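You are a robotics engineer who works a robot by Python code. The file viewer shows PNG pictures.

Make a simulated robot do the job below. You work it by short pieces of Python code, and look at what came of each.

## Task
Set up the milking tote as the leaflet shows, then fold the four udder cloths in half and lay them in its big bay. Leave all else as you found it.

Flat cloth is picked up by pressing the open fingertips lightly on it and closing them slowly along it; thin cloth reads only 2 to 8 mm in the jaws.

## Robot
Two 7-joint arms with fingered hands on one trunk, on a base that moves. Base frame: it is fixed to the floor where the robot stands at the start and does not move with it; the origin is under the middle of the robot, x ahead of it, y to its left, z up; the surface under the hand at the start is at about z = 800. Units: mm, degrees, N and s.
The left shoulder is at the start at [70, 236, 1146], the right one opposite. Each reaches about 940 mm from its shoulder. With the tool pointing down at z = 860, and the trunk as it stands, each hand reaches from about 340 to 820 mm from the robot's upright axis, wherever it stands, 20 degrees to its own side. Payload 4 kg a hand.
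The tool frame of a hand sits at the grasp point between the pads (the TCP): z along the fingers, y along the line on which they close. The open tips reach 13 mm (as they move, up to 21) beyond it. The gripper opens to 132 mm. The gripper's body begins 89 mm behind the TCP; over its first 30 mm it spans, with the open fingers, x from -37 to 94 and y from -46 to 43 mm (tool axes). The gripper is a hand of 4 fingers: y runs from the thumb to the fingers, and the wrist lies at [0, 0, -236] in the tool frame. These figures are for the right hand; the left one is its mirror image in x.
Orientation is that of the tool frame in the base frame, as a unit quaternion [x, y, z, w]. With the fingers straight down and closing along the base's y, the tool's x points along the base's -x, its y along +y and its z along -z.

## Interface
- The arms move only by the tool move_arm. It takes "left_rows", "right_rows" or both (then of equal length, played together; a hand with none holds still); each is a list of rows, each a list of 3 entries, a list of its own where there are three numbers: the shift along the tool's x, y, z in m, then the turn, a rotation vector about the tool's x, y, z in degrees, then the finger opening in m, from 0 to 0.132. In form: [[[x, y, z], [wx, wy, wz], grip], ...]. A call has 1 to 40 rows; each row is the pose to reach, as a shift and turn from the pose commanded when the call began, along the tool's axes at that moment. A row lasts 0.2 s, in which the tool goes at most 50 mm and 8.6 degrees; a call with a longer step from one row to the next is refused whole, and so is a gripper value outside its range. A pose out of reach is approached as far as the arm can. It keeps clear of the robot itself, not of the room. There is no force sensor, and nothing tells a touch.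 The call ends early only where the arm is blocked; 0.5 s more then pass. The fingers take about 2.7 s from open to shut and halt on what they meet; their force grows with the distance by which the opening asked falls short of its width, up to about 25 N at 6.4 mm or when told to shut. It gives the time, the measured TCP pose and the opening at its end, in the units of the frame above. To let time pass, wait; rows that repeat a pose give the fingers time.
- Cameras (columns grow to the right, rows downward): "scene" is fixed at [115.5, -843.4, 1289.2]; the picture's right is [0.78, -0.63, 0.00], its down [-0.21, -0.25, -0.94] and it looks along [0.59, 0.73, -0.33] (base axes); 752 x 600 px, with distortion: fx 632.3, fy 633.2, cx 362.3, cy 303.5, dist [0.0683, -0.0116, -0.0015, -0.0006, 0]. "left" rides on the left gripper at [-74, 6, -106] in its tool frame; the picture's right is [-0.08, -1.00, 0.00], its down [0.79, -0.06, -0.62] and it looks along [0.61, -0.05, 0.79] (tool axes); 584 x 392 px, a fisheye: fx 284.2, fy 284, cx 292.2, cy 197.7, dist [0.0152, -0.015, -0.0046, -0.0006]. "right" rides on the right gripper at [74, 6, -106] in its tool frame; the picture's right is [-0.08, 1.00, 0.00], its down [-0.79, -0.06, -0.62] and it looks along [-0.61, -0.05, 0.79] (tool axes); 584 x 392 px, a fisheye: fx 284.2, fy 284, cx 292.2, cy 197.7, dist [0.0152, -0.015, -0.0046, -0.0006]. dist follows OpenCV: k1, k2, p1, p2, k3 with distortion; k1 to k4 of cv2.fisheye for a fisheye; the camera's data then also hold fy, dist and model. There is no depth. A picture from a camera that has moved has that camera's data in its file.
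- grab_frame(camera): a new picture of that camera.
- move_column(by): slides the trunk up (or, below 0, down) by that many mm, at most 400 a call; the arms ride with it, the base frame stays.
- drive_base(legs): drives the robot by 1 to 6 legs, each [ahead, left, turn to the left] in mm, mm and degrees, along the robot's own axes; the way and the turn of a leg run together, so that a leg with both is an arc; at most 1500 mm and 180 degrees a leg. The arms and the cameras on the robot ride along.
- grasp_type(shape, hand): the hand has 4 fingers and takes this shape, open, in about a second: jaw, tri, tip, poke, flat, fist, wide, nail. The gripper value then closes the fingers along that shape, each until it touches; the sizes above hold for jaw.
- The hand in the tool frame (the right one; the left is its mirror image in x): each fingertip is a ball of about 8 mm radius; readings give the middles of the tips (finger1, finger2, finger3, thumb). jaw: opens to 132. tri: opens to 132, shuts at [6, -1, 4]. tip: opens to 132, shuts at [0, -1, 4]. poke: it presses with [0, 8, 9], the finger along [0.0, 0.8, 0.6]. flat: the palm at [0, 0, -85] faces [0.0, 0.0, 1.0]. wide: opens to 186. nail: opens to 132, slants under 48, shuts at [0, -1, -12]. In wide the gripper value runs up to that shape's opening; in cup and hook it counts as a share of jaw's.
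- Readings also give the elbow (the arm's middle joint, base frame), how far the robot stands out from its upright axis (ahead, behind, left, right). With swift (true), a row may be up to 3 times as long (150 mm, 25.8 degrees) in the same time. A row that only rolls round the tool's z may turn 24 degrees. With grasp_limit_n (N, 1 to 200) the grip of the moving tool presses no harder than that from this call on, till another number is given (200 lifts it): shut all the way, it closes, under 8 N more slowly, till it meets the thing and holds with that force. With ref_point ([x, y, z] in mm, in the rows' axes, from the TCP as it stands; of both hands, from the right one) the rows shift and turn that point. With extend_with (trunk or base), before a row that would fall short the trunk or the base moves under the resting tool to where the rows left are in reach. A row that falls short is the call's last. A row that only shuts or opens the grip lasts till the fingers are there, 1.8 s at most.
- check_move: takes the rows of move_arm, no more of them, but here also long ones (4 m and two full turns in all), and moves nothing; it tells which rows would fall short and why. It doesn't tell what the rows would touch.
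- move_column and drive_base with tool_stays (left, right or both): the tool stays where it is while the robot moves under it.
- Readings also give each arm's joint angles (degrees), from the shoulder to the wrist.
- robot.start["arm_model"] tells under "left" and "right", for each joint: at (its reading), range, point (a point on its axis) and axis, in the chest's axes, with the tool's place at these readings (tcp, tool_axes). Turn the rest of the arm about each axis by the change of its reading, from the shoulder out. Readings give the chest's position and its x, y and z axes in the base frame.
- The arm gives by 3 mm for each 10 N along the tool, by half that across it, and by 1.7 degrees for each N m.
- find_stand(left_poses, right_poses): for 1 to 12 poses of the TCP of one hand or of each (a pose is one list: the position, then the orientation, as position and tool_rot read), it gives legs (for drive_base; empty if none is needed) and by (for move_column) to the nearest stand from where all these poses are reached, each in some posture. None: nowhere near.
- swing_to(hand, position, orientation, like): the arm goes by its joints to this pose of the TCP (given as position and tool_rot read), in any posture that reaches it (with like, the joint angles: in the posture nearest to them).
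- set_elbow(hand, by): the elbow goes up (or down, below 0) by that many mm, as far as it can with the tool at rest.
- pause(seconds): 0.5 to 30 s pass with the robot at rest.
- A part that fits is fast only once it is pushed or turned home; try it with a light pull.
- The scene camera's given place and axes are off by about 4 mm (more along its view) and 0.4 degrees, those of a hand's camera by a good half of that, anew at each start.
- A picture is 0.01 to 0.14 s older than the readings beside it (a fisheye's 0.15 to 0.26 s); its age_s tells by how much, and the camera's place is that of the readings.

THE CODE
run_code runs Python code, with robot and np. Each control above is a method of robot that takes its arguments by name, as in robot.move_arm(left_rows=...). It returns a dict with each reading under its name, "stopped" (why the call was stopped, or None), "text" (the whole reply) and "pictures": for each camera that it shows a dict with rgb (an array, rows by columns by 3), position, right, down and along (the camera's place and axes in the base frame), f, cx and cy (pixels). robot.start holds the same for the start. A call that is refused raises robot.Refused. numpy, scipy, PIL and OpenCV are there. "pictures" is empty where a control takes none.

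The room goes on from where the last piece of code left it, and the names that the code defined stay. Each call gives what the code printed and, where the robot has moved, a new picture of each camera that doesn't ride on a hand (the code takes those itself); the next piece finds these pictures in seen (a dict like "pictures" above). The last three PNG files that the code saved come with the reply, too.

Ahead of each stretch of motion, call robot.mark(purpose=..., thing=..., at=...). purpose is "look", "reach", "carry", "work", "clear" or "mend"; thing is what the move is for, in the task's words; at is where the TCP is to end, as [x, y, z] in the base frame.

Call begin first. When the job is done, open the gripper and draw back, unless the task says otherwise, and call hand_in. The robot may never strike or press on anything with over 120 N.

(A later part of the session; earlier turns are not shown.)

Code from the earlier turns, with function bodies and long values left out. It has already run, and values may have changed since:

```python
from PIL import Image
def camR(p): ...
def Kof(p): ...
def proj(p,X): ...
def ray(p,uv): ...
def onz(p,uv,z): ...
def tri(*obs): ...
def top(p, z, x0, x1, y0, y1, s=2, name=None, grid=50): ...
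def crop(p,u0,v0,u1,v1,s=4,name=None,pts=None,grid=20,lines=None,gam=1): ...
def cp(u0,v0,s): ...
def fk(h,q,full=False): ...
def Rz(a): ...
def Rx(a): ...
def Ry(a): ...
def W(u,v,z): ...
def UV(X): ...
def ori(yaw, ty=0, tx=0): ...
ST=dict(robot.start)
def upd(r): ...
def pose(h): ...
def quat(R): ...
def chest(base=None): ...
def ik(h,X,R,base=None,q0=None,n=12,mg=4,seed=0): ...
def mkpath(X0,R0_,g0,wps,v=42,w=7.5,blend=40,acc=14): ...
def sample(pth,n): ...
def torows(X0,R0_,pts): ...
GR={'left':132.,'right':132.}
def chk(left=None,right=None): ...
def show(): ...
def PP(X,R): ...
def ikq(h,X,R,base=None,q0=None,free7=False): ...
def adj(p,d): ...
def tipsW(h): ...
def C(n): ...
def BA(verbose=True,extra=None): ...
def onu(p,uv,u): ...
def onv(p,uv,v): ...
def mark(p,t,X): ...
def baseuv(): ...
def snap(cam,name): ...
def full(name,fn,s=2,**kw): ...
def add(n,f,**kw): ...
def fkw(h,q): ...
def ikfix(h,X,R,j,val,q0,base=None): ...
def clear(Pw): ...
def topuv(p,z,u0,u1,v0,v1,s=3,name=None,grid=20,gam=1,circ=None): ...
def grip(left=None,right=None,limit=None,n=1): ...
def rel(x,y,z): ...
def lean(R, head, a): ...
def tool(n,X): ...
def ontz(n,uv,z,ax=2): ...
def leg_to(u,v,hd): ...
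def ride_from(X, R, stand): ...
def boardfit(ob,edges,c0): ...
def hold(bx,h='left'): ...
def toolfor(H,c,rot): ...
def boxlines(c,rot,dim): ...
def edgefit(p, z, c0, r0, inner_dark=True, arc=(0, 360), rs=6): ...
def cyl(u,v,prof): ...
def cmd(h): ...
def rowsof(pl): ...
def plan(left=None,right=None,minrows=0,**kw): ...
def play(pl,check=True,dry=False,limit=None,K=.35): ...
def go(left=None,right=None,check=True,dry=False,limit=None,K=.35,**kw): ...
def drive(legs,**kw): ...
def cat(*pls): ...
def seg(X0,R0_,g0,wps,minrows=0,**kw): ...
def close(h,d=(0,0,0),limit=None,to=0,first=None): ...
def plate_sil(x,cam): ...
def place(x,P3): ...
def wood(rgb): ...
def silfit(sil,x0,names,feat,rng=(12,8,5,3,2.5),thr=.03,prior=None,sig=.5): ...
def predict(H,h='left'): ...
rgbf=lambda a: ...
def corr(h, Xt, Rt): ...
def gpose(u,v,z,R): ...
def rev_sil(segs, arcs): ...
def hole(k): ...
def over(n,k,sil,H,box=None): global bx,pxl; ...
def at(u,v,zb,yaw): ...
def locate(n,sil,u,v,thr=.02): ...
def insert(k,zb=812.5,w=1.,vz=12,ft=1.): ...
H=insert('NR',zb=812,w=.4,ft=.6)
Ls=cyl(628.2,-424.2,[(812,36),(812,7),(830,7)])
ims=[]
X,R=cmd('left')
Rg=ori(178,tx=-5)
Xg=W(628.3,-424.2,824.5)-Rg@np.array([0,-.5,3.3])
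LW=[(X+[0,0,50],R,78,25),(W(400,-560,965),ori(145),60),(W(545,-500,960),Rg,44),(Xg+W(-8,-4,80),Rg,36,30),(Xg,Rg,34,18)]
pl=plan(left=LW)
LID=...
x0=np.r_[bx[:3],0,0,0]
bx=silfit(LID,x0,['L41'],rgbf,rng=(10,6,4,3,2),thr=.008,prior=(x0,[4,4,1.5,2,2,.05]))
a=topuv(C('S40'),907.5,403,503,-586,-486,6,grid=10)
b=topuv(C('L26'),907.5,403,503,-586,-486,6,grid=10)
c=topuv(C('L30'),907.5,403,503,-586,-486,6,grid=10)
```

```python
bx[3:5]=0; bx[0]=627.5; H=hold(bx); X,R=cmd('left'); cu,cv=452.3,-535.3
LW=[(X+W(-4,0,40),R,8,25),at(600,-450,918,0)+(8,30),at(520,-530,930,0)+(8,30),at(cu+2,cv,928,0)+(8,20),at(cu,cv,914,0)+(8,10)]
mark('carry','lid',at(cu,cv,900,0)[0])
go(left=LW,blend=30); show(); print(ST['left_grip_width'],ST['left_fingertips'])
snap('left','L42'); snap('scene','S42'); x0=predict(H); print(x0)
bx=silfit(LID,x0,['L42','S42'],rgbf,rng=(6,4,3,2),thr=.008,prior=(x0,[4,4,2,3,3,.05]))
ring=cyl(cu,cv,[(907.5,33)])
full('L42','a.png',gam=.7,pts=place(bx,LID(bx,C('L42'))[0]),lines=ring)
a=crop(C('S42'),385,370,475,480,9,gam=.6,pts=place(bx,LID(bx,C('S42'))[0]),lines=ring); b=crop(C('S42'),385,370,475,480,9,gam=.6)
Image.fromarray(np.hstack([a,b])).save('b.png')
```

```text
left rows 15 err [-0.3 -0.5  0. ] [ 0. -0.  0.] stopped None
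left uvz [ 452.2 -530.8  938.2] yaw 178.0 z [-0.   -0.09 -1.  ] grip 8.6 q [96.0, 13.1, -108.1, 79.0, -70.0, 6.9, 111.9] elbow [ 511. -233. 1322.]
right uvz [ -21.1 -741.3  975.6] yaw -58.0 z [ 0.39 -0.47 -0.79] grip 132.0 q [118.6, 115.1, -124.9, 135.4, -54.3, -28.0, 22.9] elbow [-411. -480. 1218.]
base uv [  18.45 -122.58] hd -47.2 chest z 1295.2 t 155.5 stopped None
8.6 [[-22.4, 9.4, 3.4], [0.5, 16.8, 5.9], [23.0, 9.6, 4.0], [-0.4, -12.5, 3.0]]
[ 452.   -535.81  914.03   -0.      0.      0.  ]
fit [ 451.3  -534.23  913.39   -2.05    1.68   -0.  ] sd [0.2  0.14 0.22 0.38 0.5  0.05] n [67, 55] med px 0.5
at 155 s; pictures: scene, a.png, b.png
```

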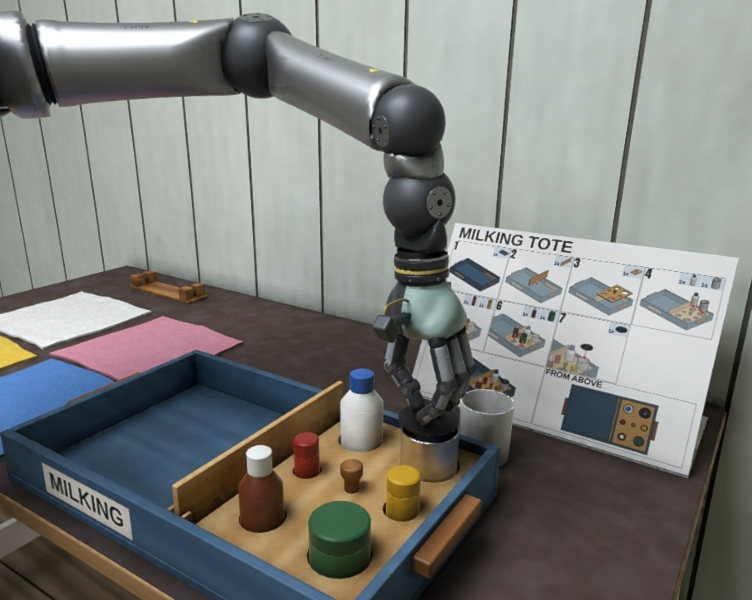

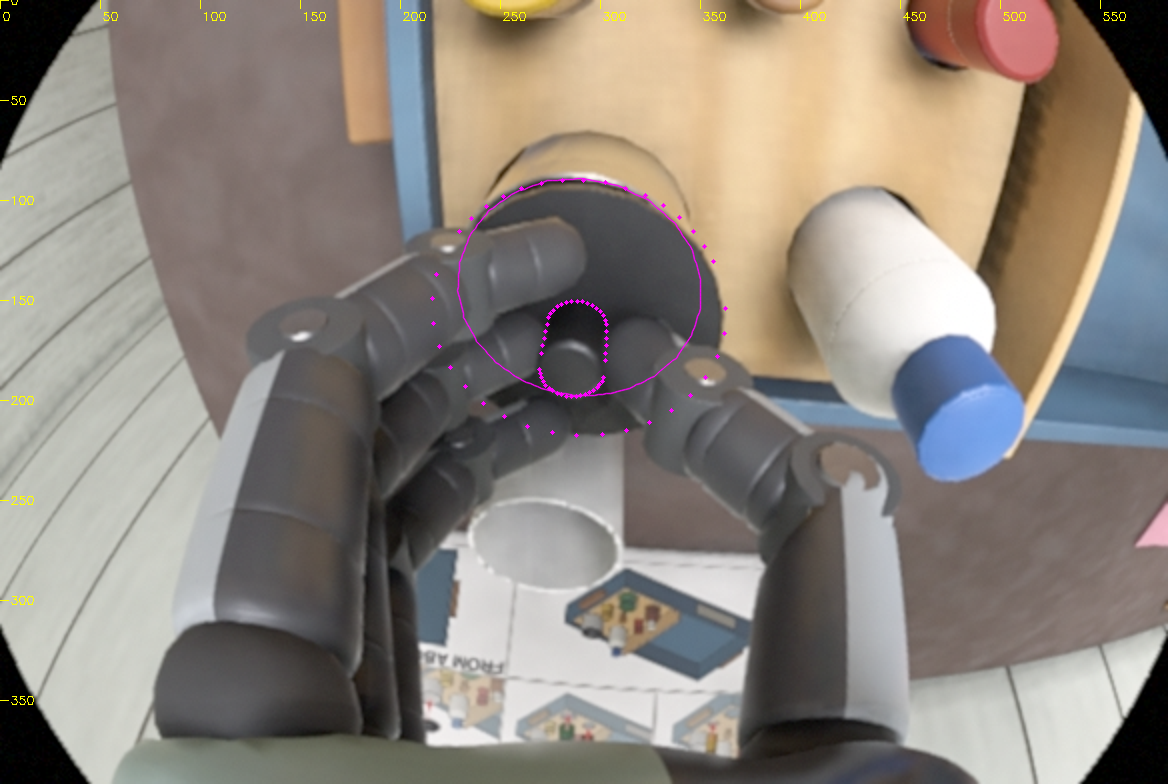

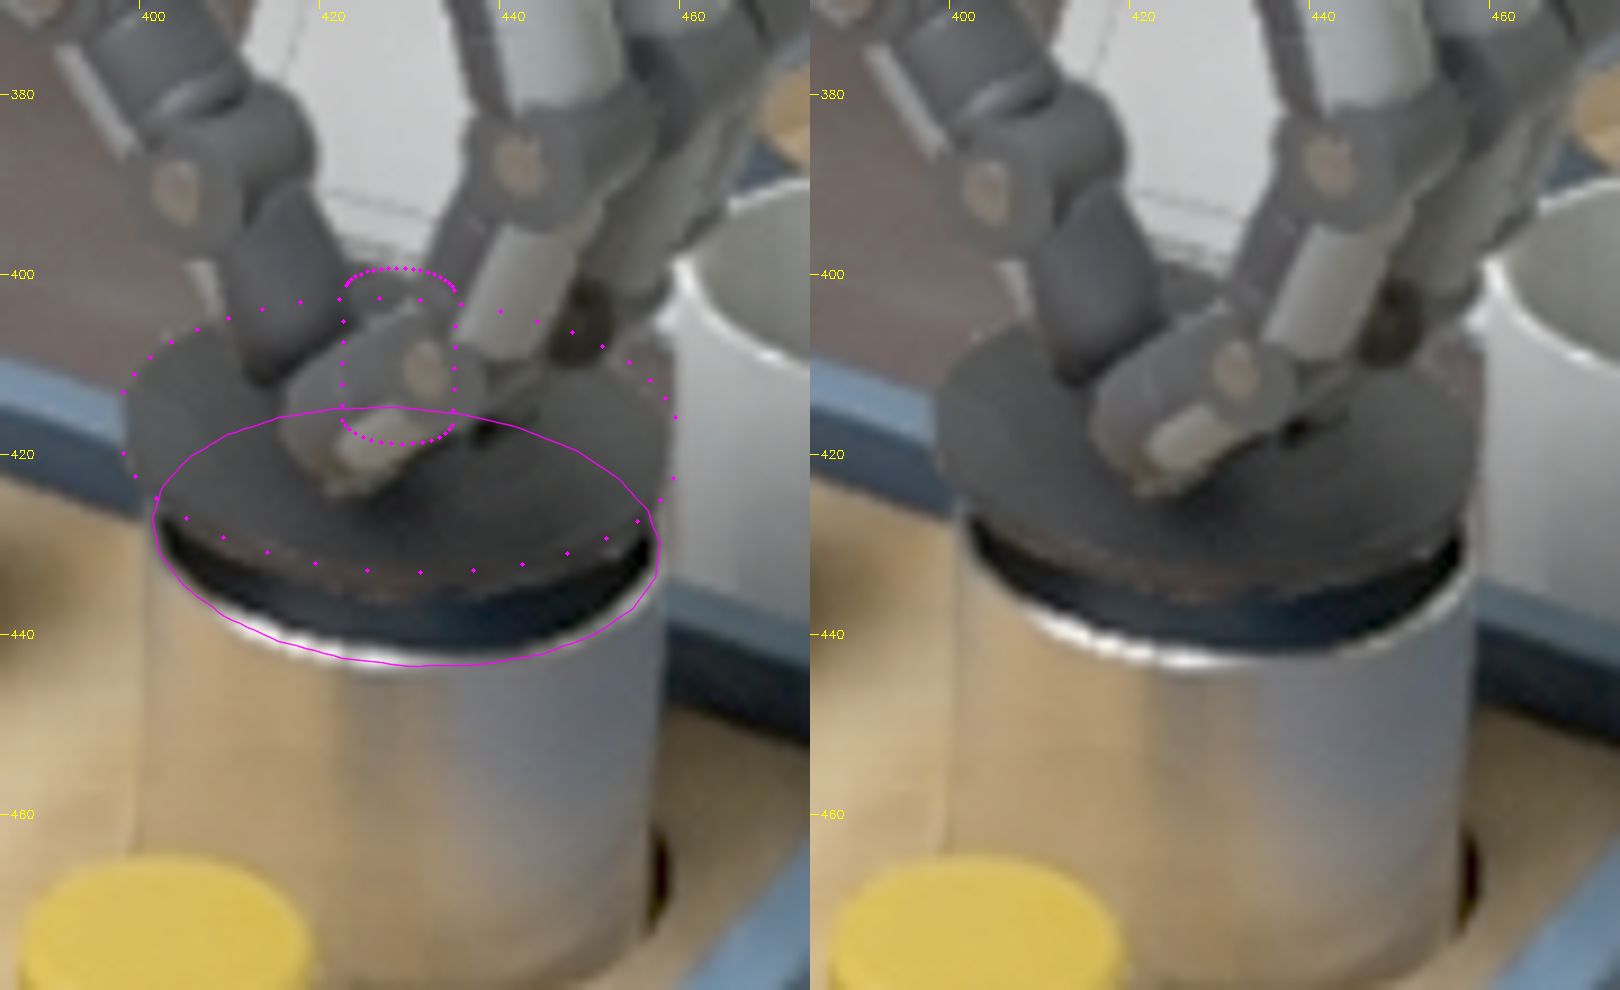

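```python
X,R=cmd('left')
go(left=[(X+W(0.2,-.4,-14.5),R,8,5)],K=0); show(); print(ST['left_grip_width'],ST['left_fingertips'])
snap('left','L43'); snap('scene','S43')
full('L43','a.png',gam=.7,lines=ring)
L_=cyl(cu,cv,[(907.5,36),(910.5,36)])
a=crop(C('S43'),385,380,475,490,9,gam=.6,lines=L_); b=crop(C('S43'),385,380,475,490,9,gam=.6)
Image.fromarray(np.hstack([a,b])).save('b.png')
```

```text
left rows 4 err [0.  0.1 2.9] [ 0. -0.  0.] stopped None
left uvz [ 452.6 -530.7  926.6] yaw 178.0 z [-0.   -0.09 -1.  ] grip 9.2 q [94.8, 12.8, -108.5, 78.1, -69.1, 6.1, 111.3] elbow [ 510. -231. 1312.]
right uvz [ -21.5 -741.   975.5] yaw -58.0 z [ 0.39 -0.47 -0.79] grip 132.0 q [118.6, 115.0, -125.0, 135.3, -54.2, -28.0, 22.9] elbow [-411. -480. 1220.]
base uv [  18.45 -122.58] hd -47.2 chest z 1294.6 t 156.8 stopped None
9.2 [[-22.3, 10.3, 5.3], [-0.4, 14.8, 6.4], [23.4, 11.4, 5.2], [0.7, -14.0, 2.7]]
at 157 s; pictures: scene, a.png, b.png
```

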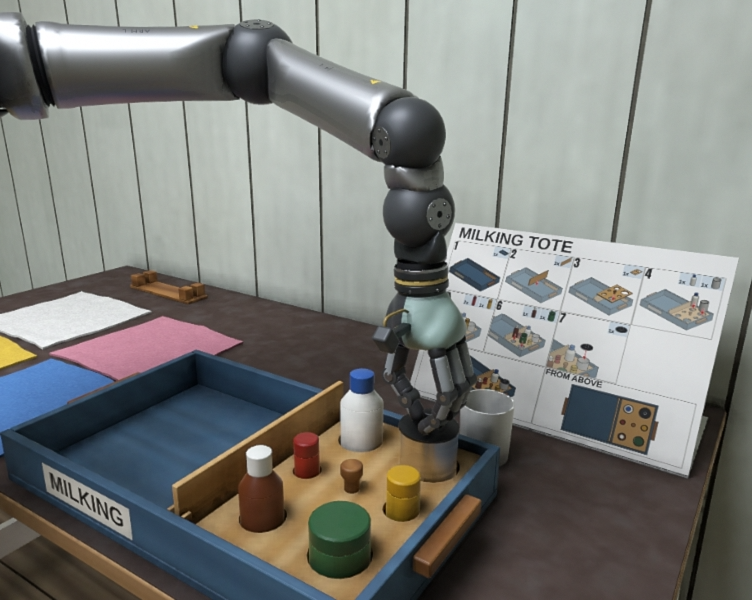

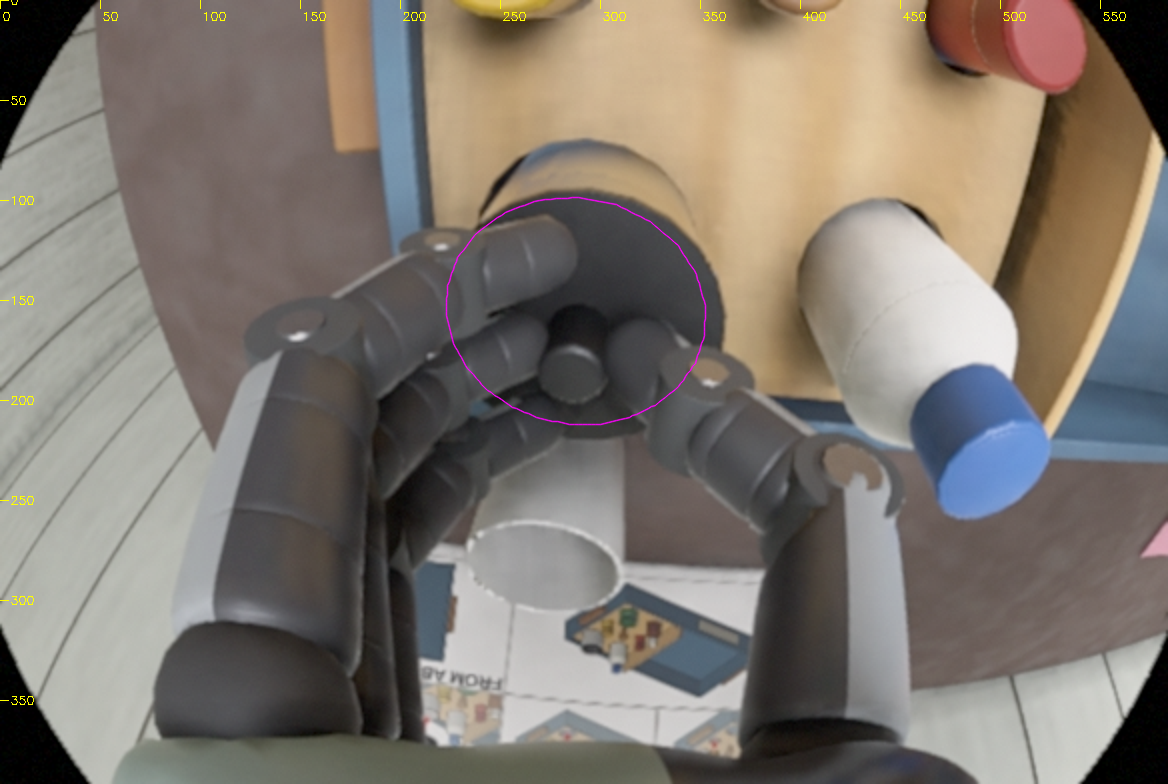

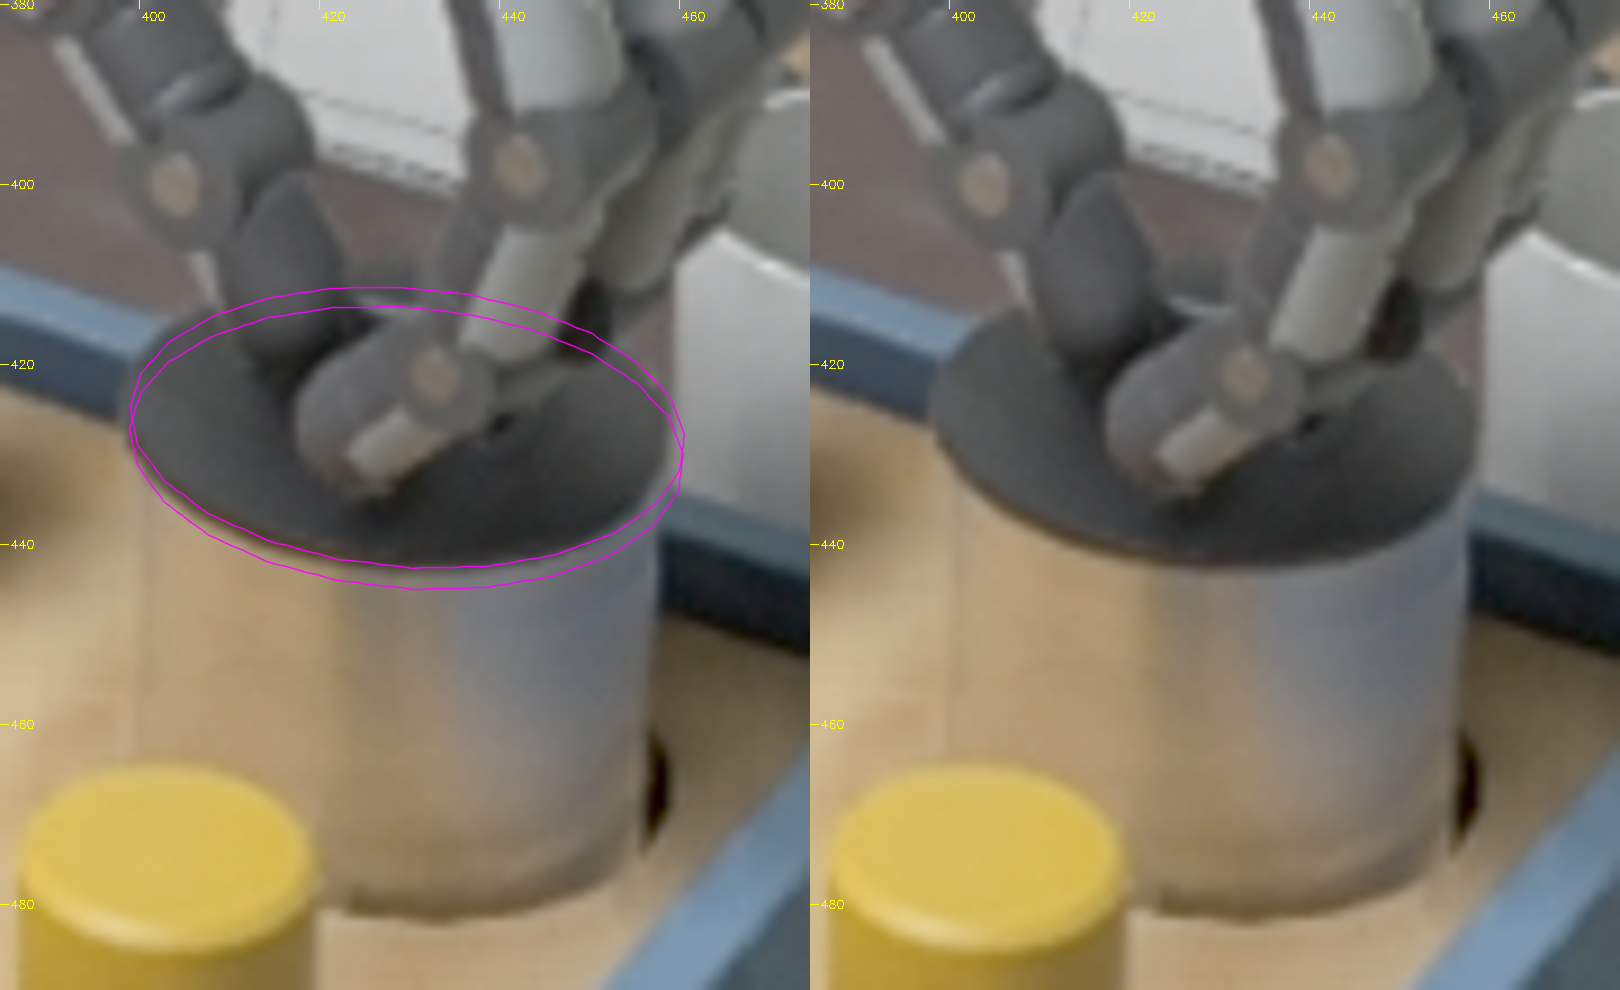

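```python
a=topuv(C('L1'),805,150,740,-60,620,1.25,grid=50); b=topuv(C('L0'),805,150,740,-60,620,1.25,grid=50)
Image.fromarray(np.hstack([a,b])).save('a.png')
topuv(C('L5'),805,150,740,-60,620,1.6,'b.png',grid=50)
CS=(-110,-45,0)
Rc=ori(90)
XL,RL=ride_from(W(311,208,985),Rc,CS); XR,RR=ride_from(W(313,30,985),Rc,CS); print(UV(XL),UV(XR))
X,R=cmd('left'); GR['left']=30
LW=[(X+[0,0,55],R,34,25),(XL,RL,52)]
Xr,Rr=cmd('right')
RW=[(rel(520,-300,985),lean(ori(-30),-50,22),90),(XR,RR,52)]
go(left=LW,right=RW,dry=True); GR['left']=8
for nm_,u,v,z,b in [('blueL',311,208,815,CS),('blueR',313,30,815,CS),('bayL',490,-128,990,CS),('bayR',490,-306,990,CS),('bayL',370,-128,835,CS),('bayR',370,-306,835,CS)]:
    h='left' if nm_[-1]=='L' else 'right'
    print(nm_,ikq(h,W(u,v,z),Rc,b+(1295,),q0=[90,30,-100,90,-65,0,0]))
```

```text
[ 490.13 -259.58  985.  ] [ 360.88 -381.99  985.  ]
rows 23 every row is in reach
left fingertips at the last pose, as now bent (base frame): [[546.0, -83.0, 980.0], [531.0, -101.0, 979.0], [523.0, -123.0, 980.0], [556.0, -116.0, 982.0]]
right fingertips at the last pose, as now bent (base frame): [[380.0, -245.0, 980.0], [392.0, -225.0, 980.0], [404.0, -206.0, 980.0], [520.0, -301.0, 981.0]]
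blueL (np.float64(0.0002564155477004827), array([  86.87,   48.55, -119.58,  112.52,  -60.81,  -13.42,  -29.05]), np.float64(23.190714078833423))
blueR (np.float64(0.00197044372233541), array([  85.5 ,   -5.36, -116.66,   86.52,  -63.63,   -2.73,    2.26]), np.float64(17.640891028762667))
bayL (np.float64(0.018444477049476937), array([ 103.89,  -15.  , -121.71,   51.82,  -69.32,   32.25,  -21.05]), np.float64(8.004941289357525))
bayR (np.float64(0.0004538253384000893), array([ 112.  ,   31.78, -127.67,   84.65,  -66.29,   20.92,  -38.98]), np.float64(17.714197782776594))
bayL (np.float64(0.018649728036102854), array([  84.76,   -5.84, -111.78,   74.91,  -68.1 ,    0.56,   -8.18]), np.float64(15.89541993424551))
bayR (np.float64(0.00022702966114521048), array([  91.52,   44.44, -120.54,  103.3 ,  -61.15,   -5.31,  -32.82]), np.float64(22.845249137240287))
at 157 s; pictures: scene, a.png, b.png
```

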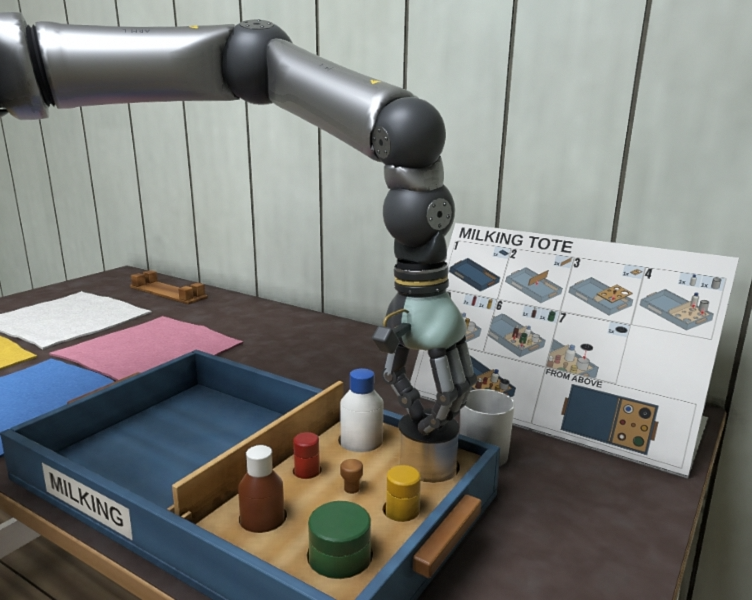

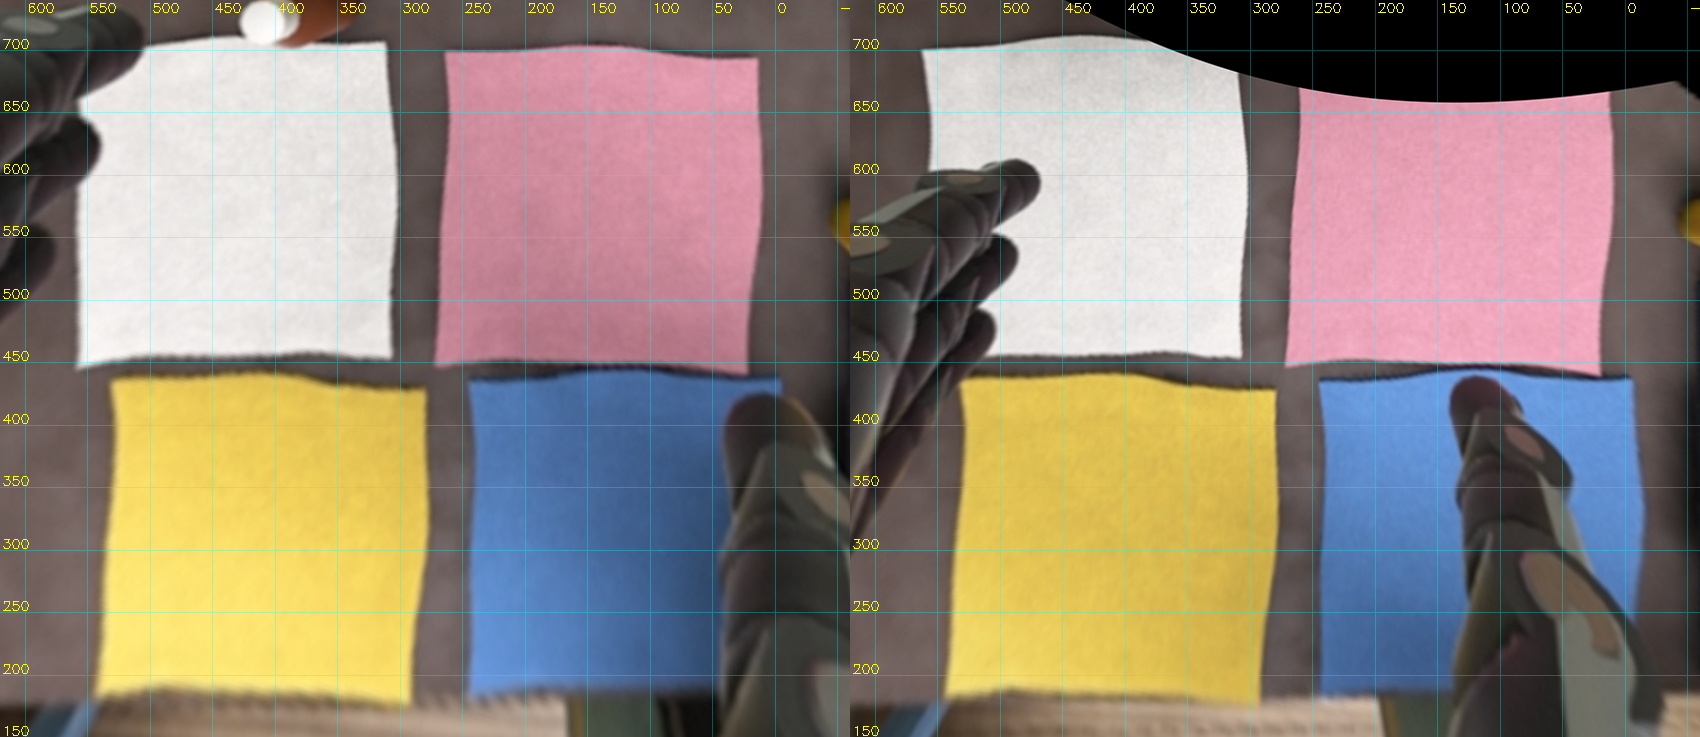

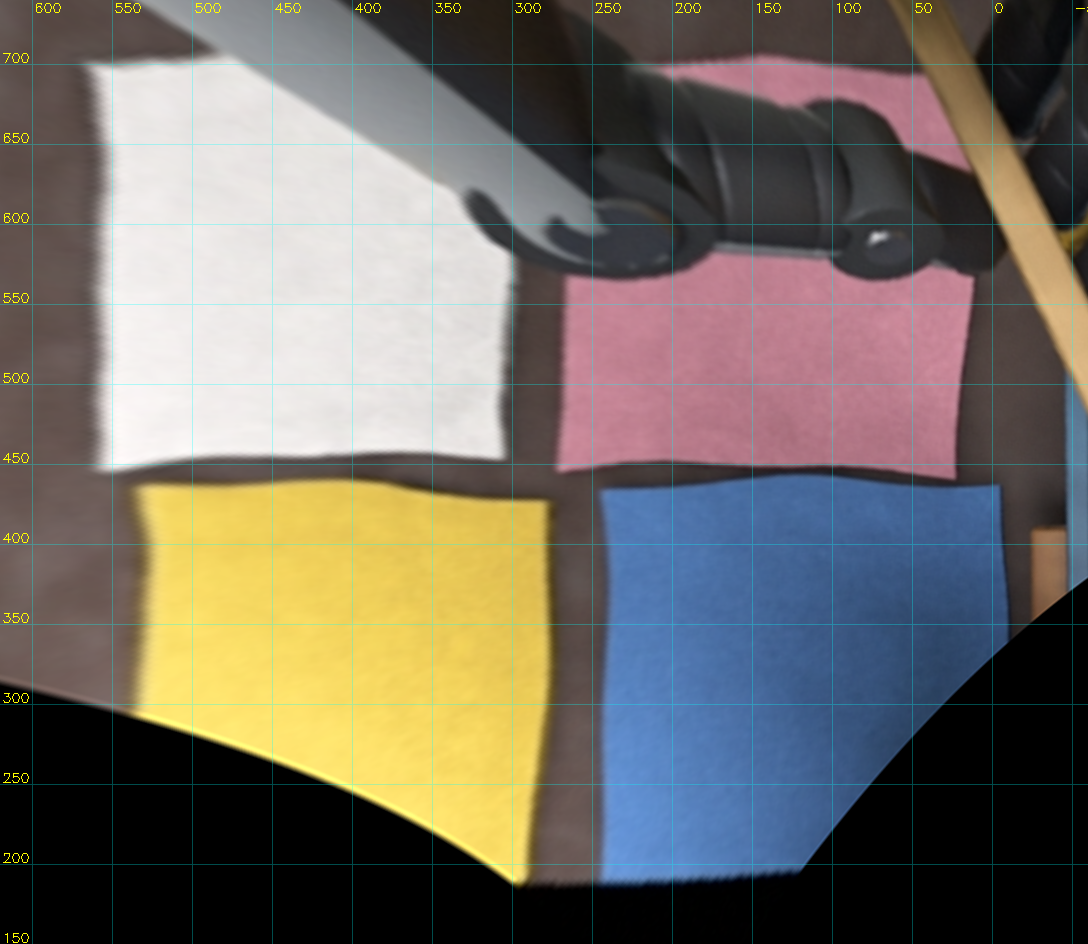

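```python
CS=(-95,-68,0)
XL,RL=ride_from(W(311,206,985),Rc,CS); XR,RR=ride_from(W(312,26,985),Rc,CS); print(UV(XL),UV(XR))
X,R=cmd('left')
LW=[(X+[0,0,62],R,34,25),(XL,RL,52)]
RW=[(rel(520,-300,995),lean(ori(-30),-50,22),90),(XR,RR,52)]
GR['left']=30; ok=go(left=LW,right=RW,dry=True); GR['left']=8
if ok:
    mark('clear','lid',X+[0,0,62])
    play({'left':[(X+[0,0,2],R,19),(X+[0,0,5],R,30)]},check=False,K=0)
    mark('reach','blue udder cloth',W(311,206,815))
    go(left=LW,right=RW)
    drive([leg_to(*CS)]); show()
    snap('left','L44'); snap('right','R44'); snap('scene','S44')
    a=topuv(C('L44'),805,150,480,-60,300,2.3,grid=20); b=topuv(C('R44'),805,150,480,-60,300,2.3,grid=20)
    Image.fromarray(np.hstack([a,b])).save('a.png')
    crop(C('S44'),385,380,475,490,9,'b.png',gam=.6,lines=L_)
```

```text
[ 495.34 -234.31  985.  ] [ 363.95 -357.34  985.  ]
rows 23 every row is in reach
left fingertips at the last pose, as now bent (base frame): [[544.0, -58.0, 980.0], [529.0, -75.0, 979.0], [521.0, -97.0, 980.0], [554.0, -90.0, 982.0]]
right fingertips at the last pose, as now bent (base frame): [[376.0, -221.0, 980.0], [388.0, -201.0, 980.0], [399.0, -181.0, 980.0], [516.0, -277.0, 981.0]]
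left rows 2 err [0.  0.5 0.1] [ 0. -0.  0.] stopped None
left rows 23 err [1.3 0.4 0. ] [0.06 0.25 0.35] stopped None
right rows 23 err [-0.1 -0.5 -0.5] [-0.11 -0.03  0.09] stopped None
left uvz [312.3 205.  985.6] yaw 90.5 z [-0.01 -0.   -1.  ] grip 51.2 q [122.9, 53.5, -130.3, 130.3, -68.1, 6.4, -18.6] elbow [ 175.  433. 1398.]
right uvz [313.7  25.3 984.5] yaw 90.1 z [-0.  0. -1.] grip 53.3 q [109.0, -4.4, -108.6, 101.7, -66.6, 14.6, 16.2] elbow [ 309. -245. 1397.]
base uv [-92.89 -68.31] hd 0.5 chest z 1296.0 t 166.2 stopped None
at 166 s; pictures: scene, a.png, b.png
```

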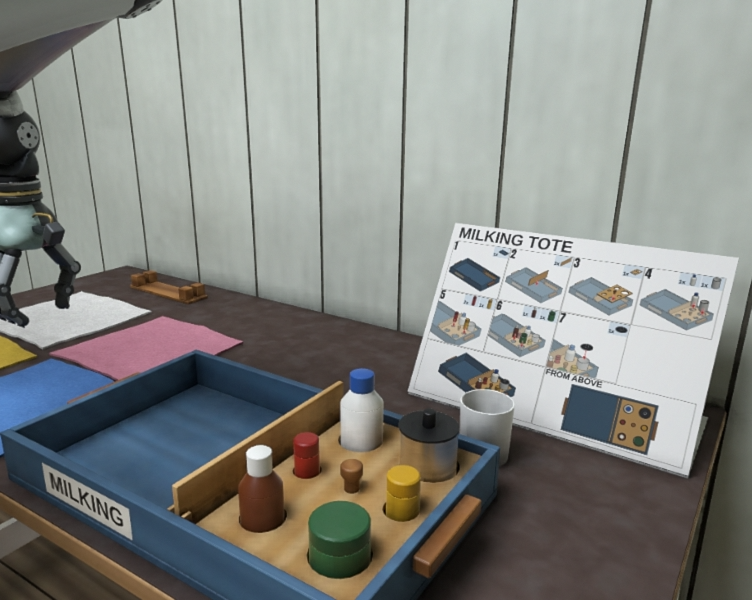

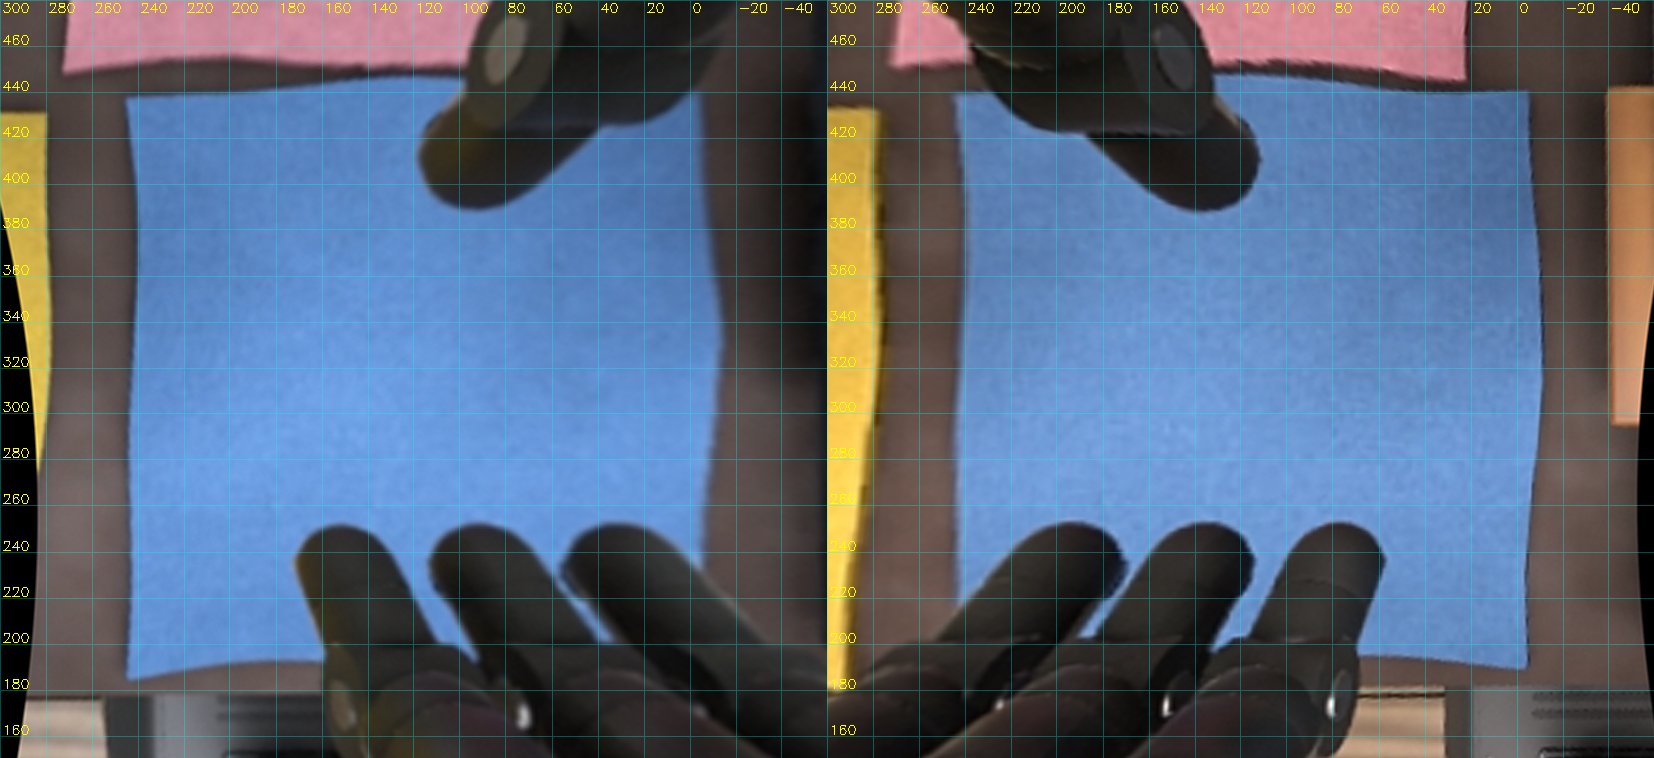

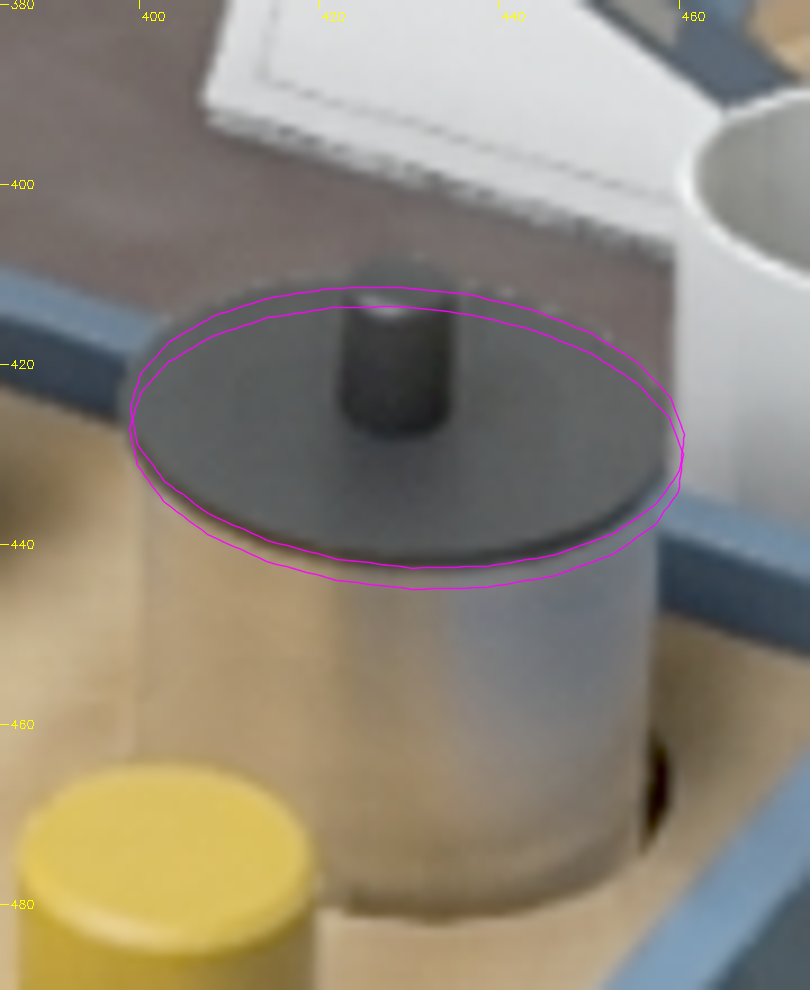

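```python
Image.fromarray(np.hstack([crop(C('L43'),255,135,325,215,9,gam=.5,grid=10),crop(C('S44'),415,400,445,435,21,gam=.5,grid=10)[:720]])).save('a.png')
Image.fromarray(np.hstack([crop(C('L40'),255,135,325,215,9,gam=.5,grid=10),crop(C('S1'),404,394,434,429,21,gam=.5,grid=10)[:720]])).save('b.png')
Image.fromarray(np.hstack([crop(C('L44'),0,0,584,392,1,grid=0),crop(C('R44'),0,0,584,392,1,grid=0)])).resize((1752,588),Image.LANCZOS).save('c.png')
```

```text
at 166 s; pictures: a.png, b.png, c.png
```

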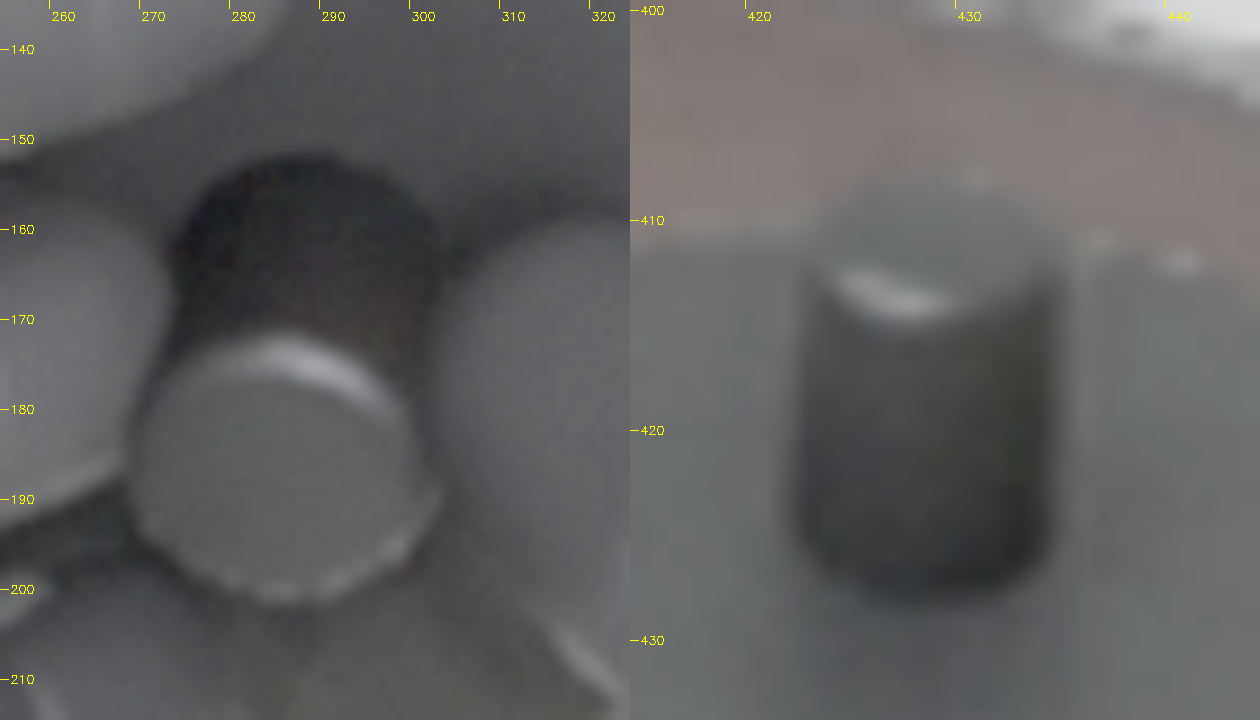

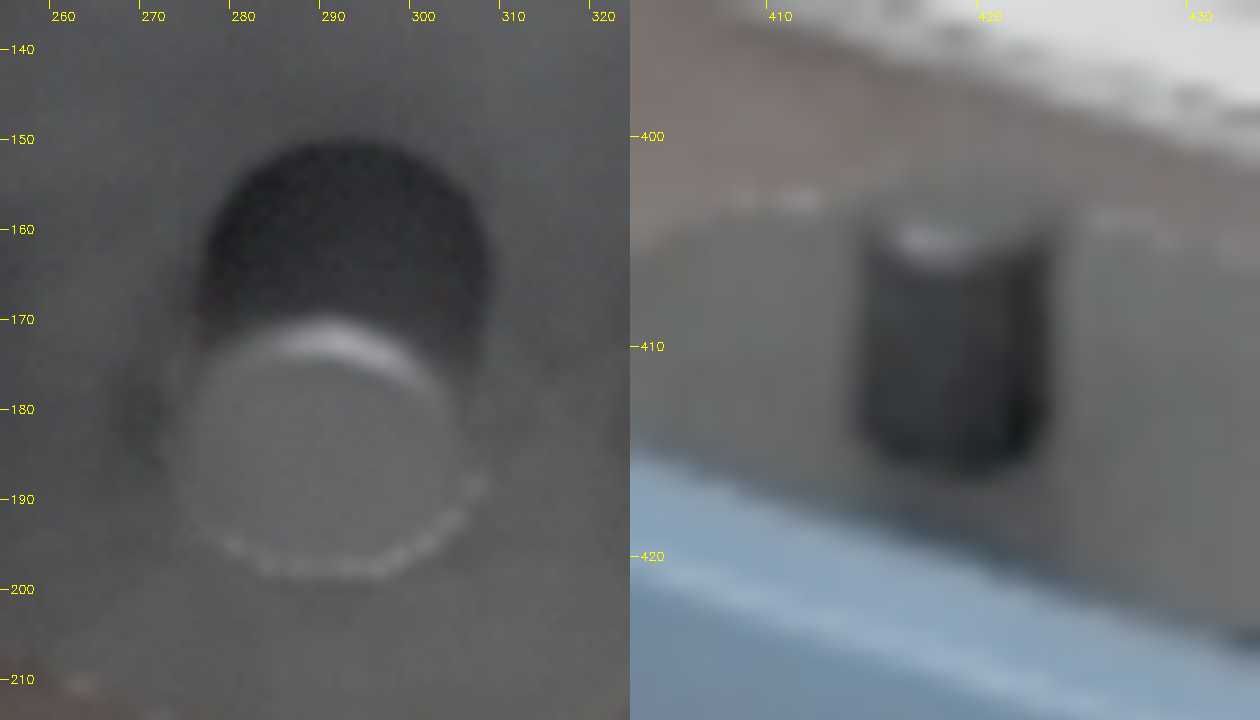

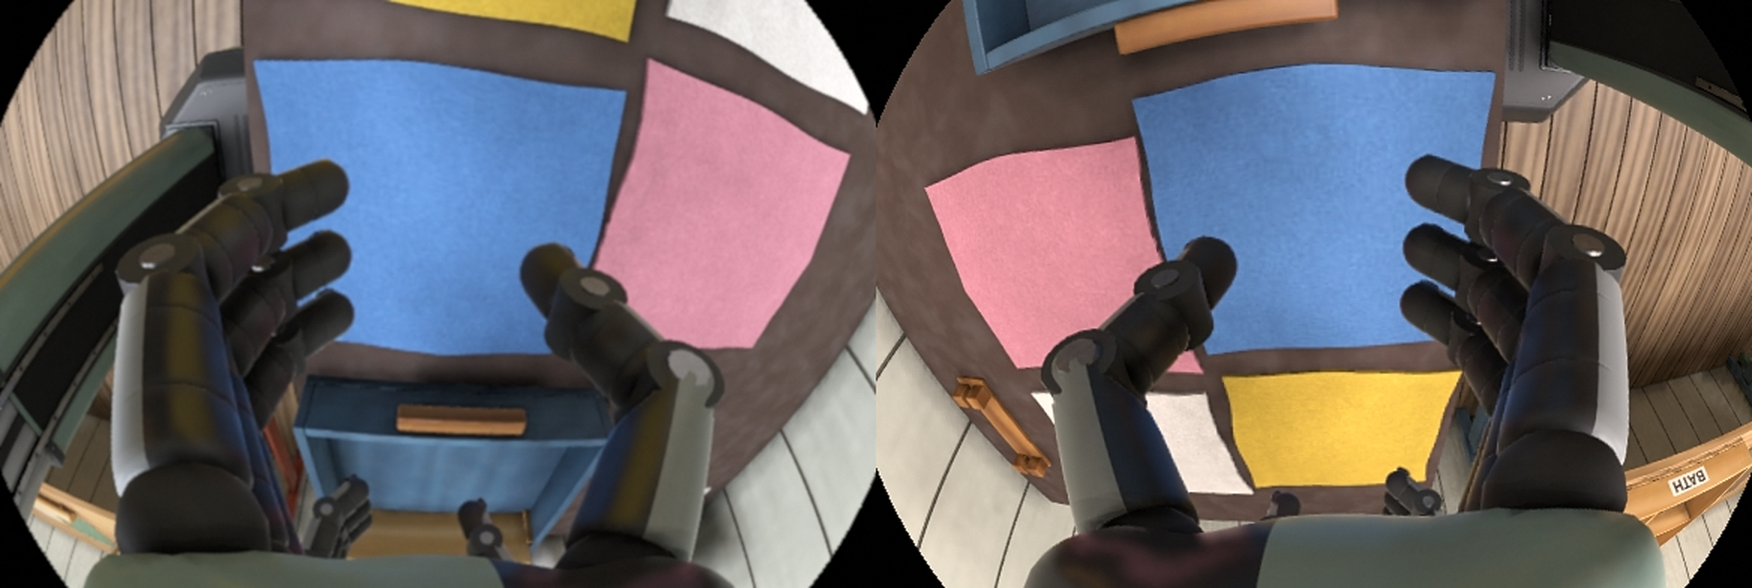

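```python
for a,b in [(('L43',(286.2,186.5)),('S44',(428.8,411.2))),(('L40',(290.8,184.3)),('S1',(419.3,403.7)))]:
    X_,e=tri((C(a[0]),a[1]),(C(b[0]),b[1])); print(UV(X_),e)
print(onu(C('S44'),(428.8,411.2),452.5),onu(C('S1'),(419.3,403.7),628.2))
print(edgefit(C('S44'),911,(453,-535),36,None,rs=3),edgefit(C('S44'),912.5,(453,-535),36,None,rs=3),edgefit(C('S1'),812.7,(628,-424),36,None,arc=(-100,100),rs=3))
```

```text
[ 452.12 -533.19  929.6 ] [0.3, 0.3]
[ 628.5  -424.23  829.7 ] [0.1, 0.1]
[ 452.5  -533.27  929.61] [ 628.2  -424.29  829.74]
(array([ 451.31, -534.38,   36.57]), 0.42593240167511937) (array([ 451.16, -534.82,   35.65]), 0.49590471514203927) (array([ 627.07, -424.5 ,   35.18]), 0.5567189942087793)
at 166 s; pictures: none, as the robot has not moved
```

```python
def both(u,vl,vr,z,g,vm=None,R=None,du=(0,0)):
    R=Rc if R is None else R
    e=(vm,) if vm else ()
    return (W(u+du[0],vl,z),R,g)+e,(W(u+du[1],vr,z),R,g)+e
def go2(ws,**kw): return go(left=[w[0] for w in ws],right=[w[1] for w in ws],**kw)
def look(n,gam=1):
    snap('left','L'+n); snap('right','R'+n); snap('scene','S'+n)
    Image.fromarray(np.hstack([crop(C('L'+n),0,0,584,392,1,grid=0,gam=gam),crop(C('R'+n),0,0,584,392,1,grid=0,gam=gam)])).resize((1752,588),Image.LANCZOS).save('a.png')
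    for h in('left','right'): print(h,ST[h+'_grip_width'],ST[h+'_fingertips'])
mark('reach','blue udder cloth',W(314,207,815))
go2([both(315,207,25,828,52,du=(-1,1)),both(315,207,25,815,52,6,du=(-1,1))],limit=200,K=0); show(); look('45')
print(UV(tipsW('left')),UV(tipsW('right')))
```

```text
left rows 9 err [-1.2  1.4  2. ] [0.18 0.14 0.14] stopped None
right rows 9 err [-2.  -0.2  1.7] [0.02 0.16 0.07] stopped None
left uvz [312.8 208.4 817. ] yaw 90.1 z [-0.  0. -1.] grip 51.6 q [89.3, 52.1, -122.4, 115.7, -60.0, -14.2, -30.3] elbow [ 207.  426. 1276.]
right uvz [314.   24.8 816.7] yaw 90.1 z [-0.  0. -1.] grip 53.3 q [91.3, -10.2, -122.9, 89.3, -56.8, 1.6, 9.8] elbow [ 314. -216. 1285.]
base uv [-92.86 -68.21] hd 0.4 chest z 1295.1 t 168.4 stopped None
left 51.6 [[-22.6, 34.6, 4.7], [0.1, 33.9, 4.8], [22.9, 33.7, 5.0], [-0.1, -35.2, 4.1]]
right 53.3 [[23.0, 33.6, 5.0], [0.5, 33.4, 5.4], [-23.7, 34.2, 5.1], [0.1, -35.5, 2.5]]
[[278.11 230.96 812.46]
 [278.87 208.26 812.28]
 [279.13 185.46 812.01]
 [347.97 208.63 812.82]] [[280.4    1.79 811.78]
 [280.57  24.29 811.39]
 [279.74  48.49 811.71]
 [349.47  24.78 814.1 ]]
at 168 s; pictures: scene, a.png
```

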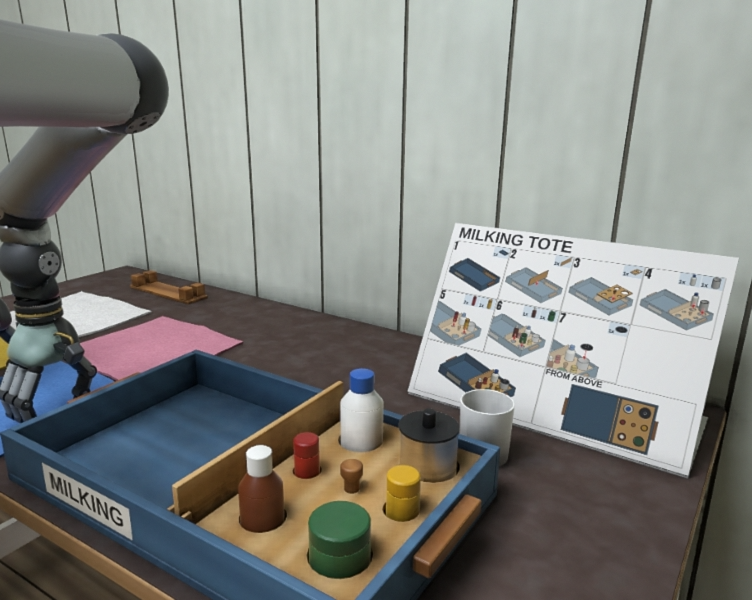

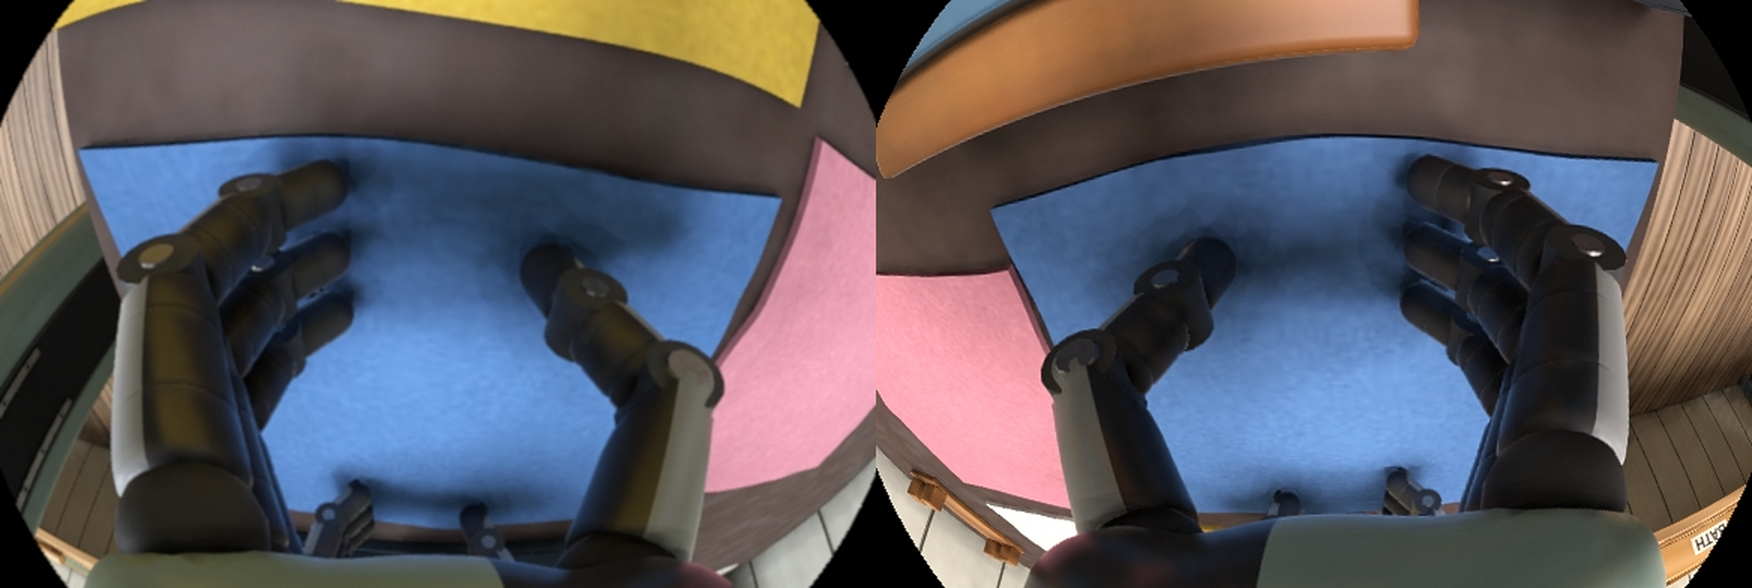

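```python
def pinch(dz=-1.5,n=10,du=0):
    pl={}
    for h in('left','right'):
        X,R=cmd(h); g=GR[h]
        pl[h]=[(X+W(du*min(1,(i+1)/n),0,dz*min(1,(i+1)/4)),R,max(0,g*(1-(i+1)/n))) for i in range(n+1)]
    return play(pl,check=False,K=0)
mark('work','blue udder cloth',W(314,207,814))
pinch(); show(); look('46')
a=topuv(C('L46'),805,160,470,90,280,3,grid=20); b=topuv(C('R46'),805,160,470,-40,150,3,grid=20)
Image.fromarray(np.hstack([a,b])).save('b.png')
```

```text
left rows 11 err [-2.8  1.2  2.5] [ 0.12  0.23 -0.09] stopped None
right rows 11 err [-1.3  1.4  2.4] [0.12 0.23 0.23] stopped None
left uvz [311.2 208.2 816. ] yaw 89.9 z [-0.  0. -1.] grip 12.5 q [89.1, 51.9, -122.4, 115.5, -59.9, -14.0, -30.5] elbow [ 209.  426. 1273.]
right uvz [314.7  26.4 815.9] yaw 90.2 z [-0.  0. -1.] grip 7.5 q [91.1, -10.2, -123.0, 89.0, -56.7, 1.8, 9.5] elbow [ 314. -214. 1287.]
base uv [-92.86 -68.21] hd 0.4 chest z 1294.9 t 172.7 stopped None
left 12.5 [[-22.7, 8.9, 3.7], [-0.5, 14.3, 3.6], [22.9, 10.0, 2.8], [0.3, -6.9, -1.7]]
right 7.5 [[23.6, 3.8, 0.9], [0.3, 15.2, 5.1], [-22.9, 6.7, 3.6], [0.2, -5.1, -0.2]]
at 173 s; pictures: scene, a.png, b.png
```

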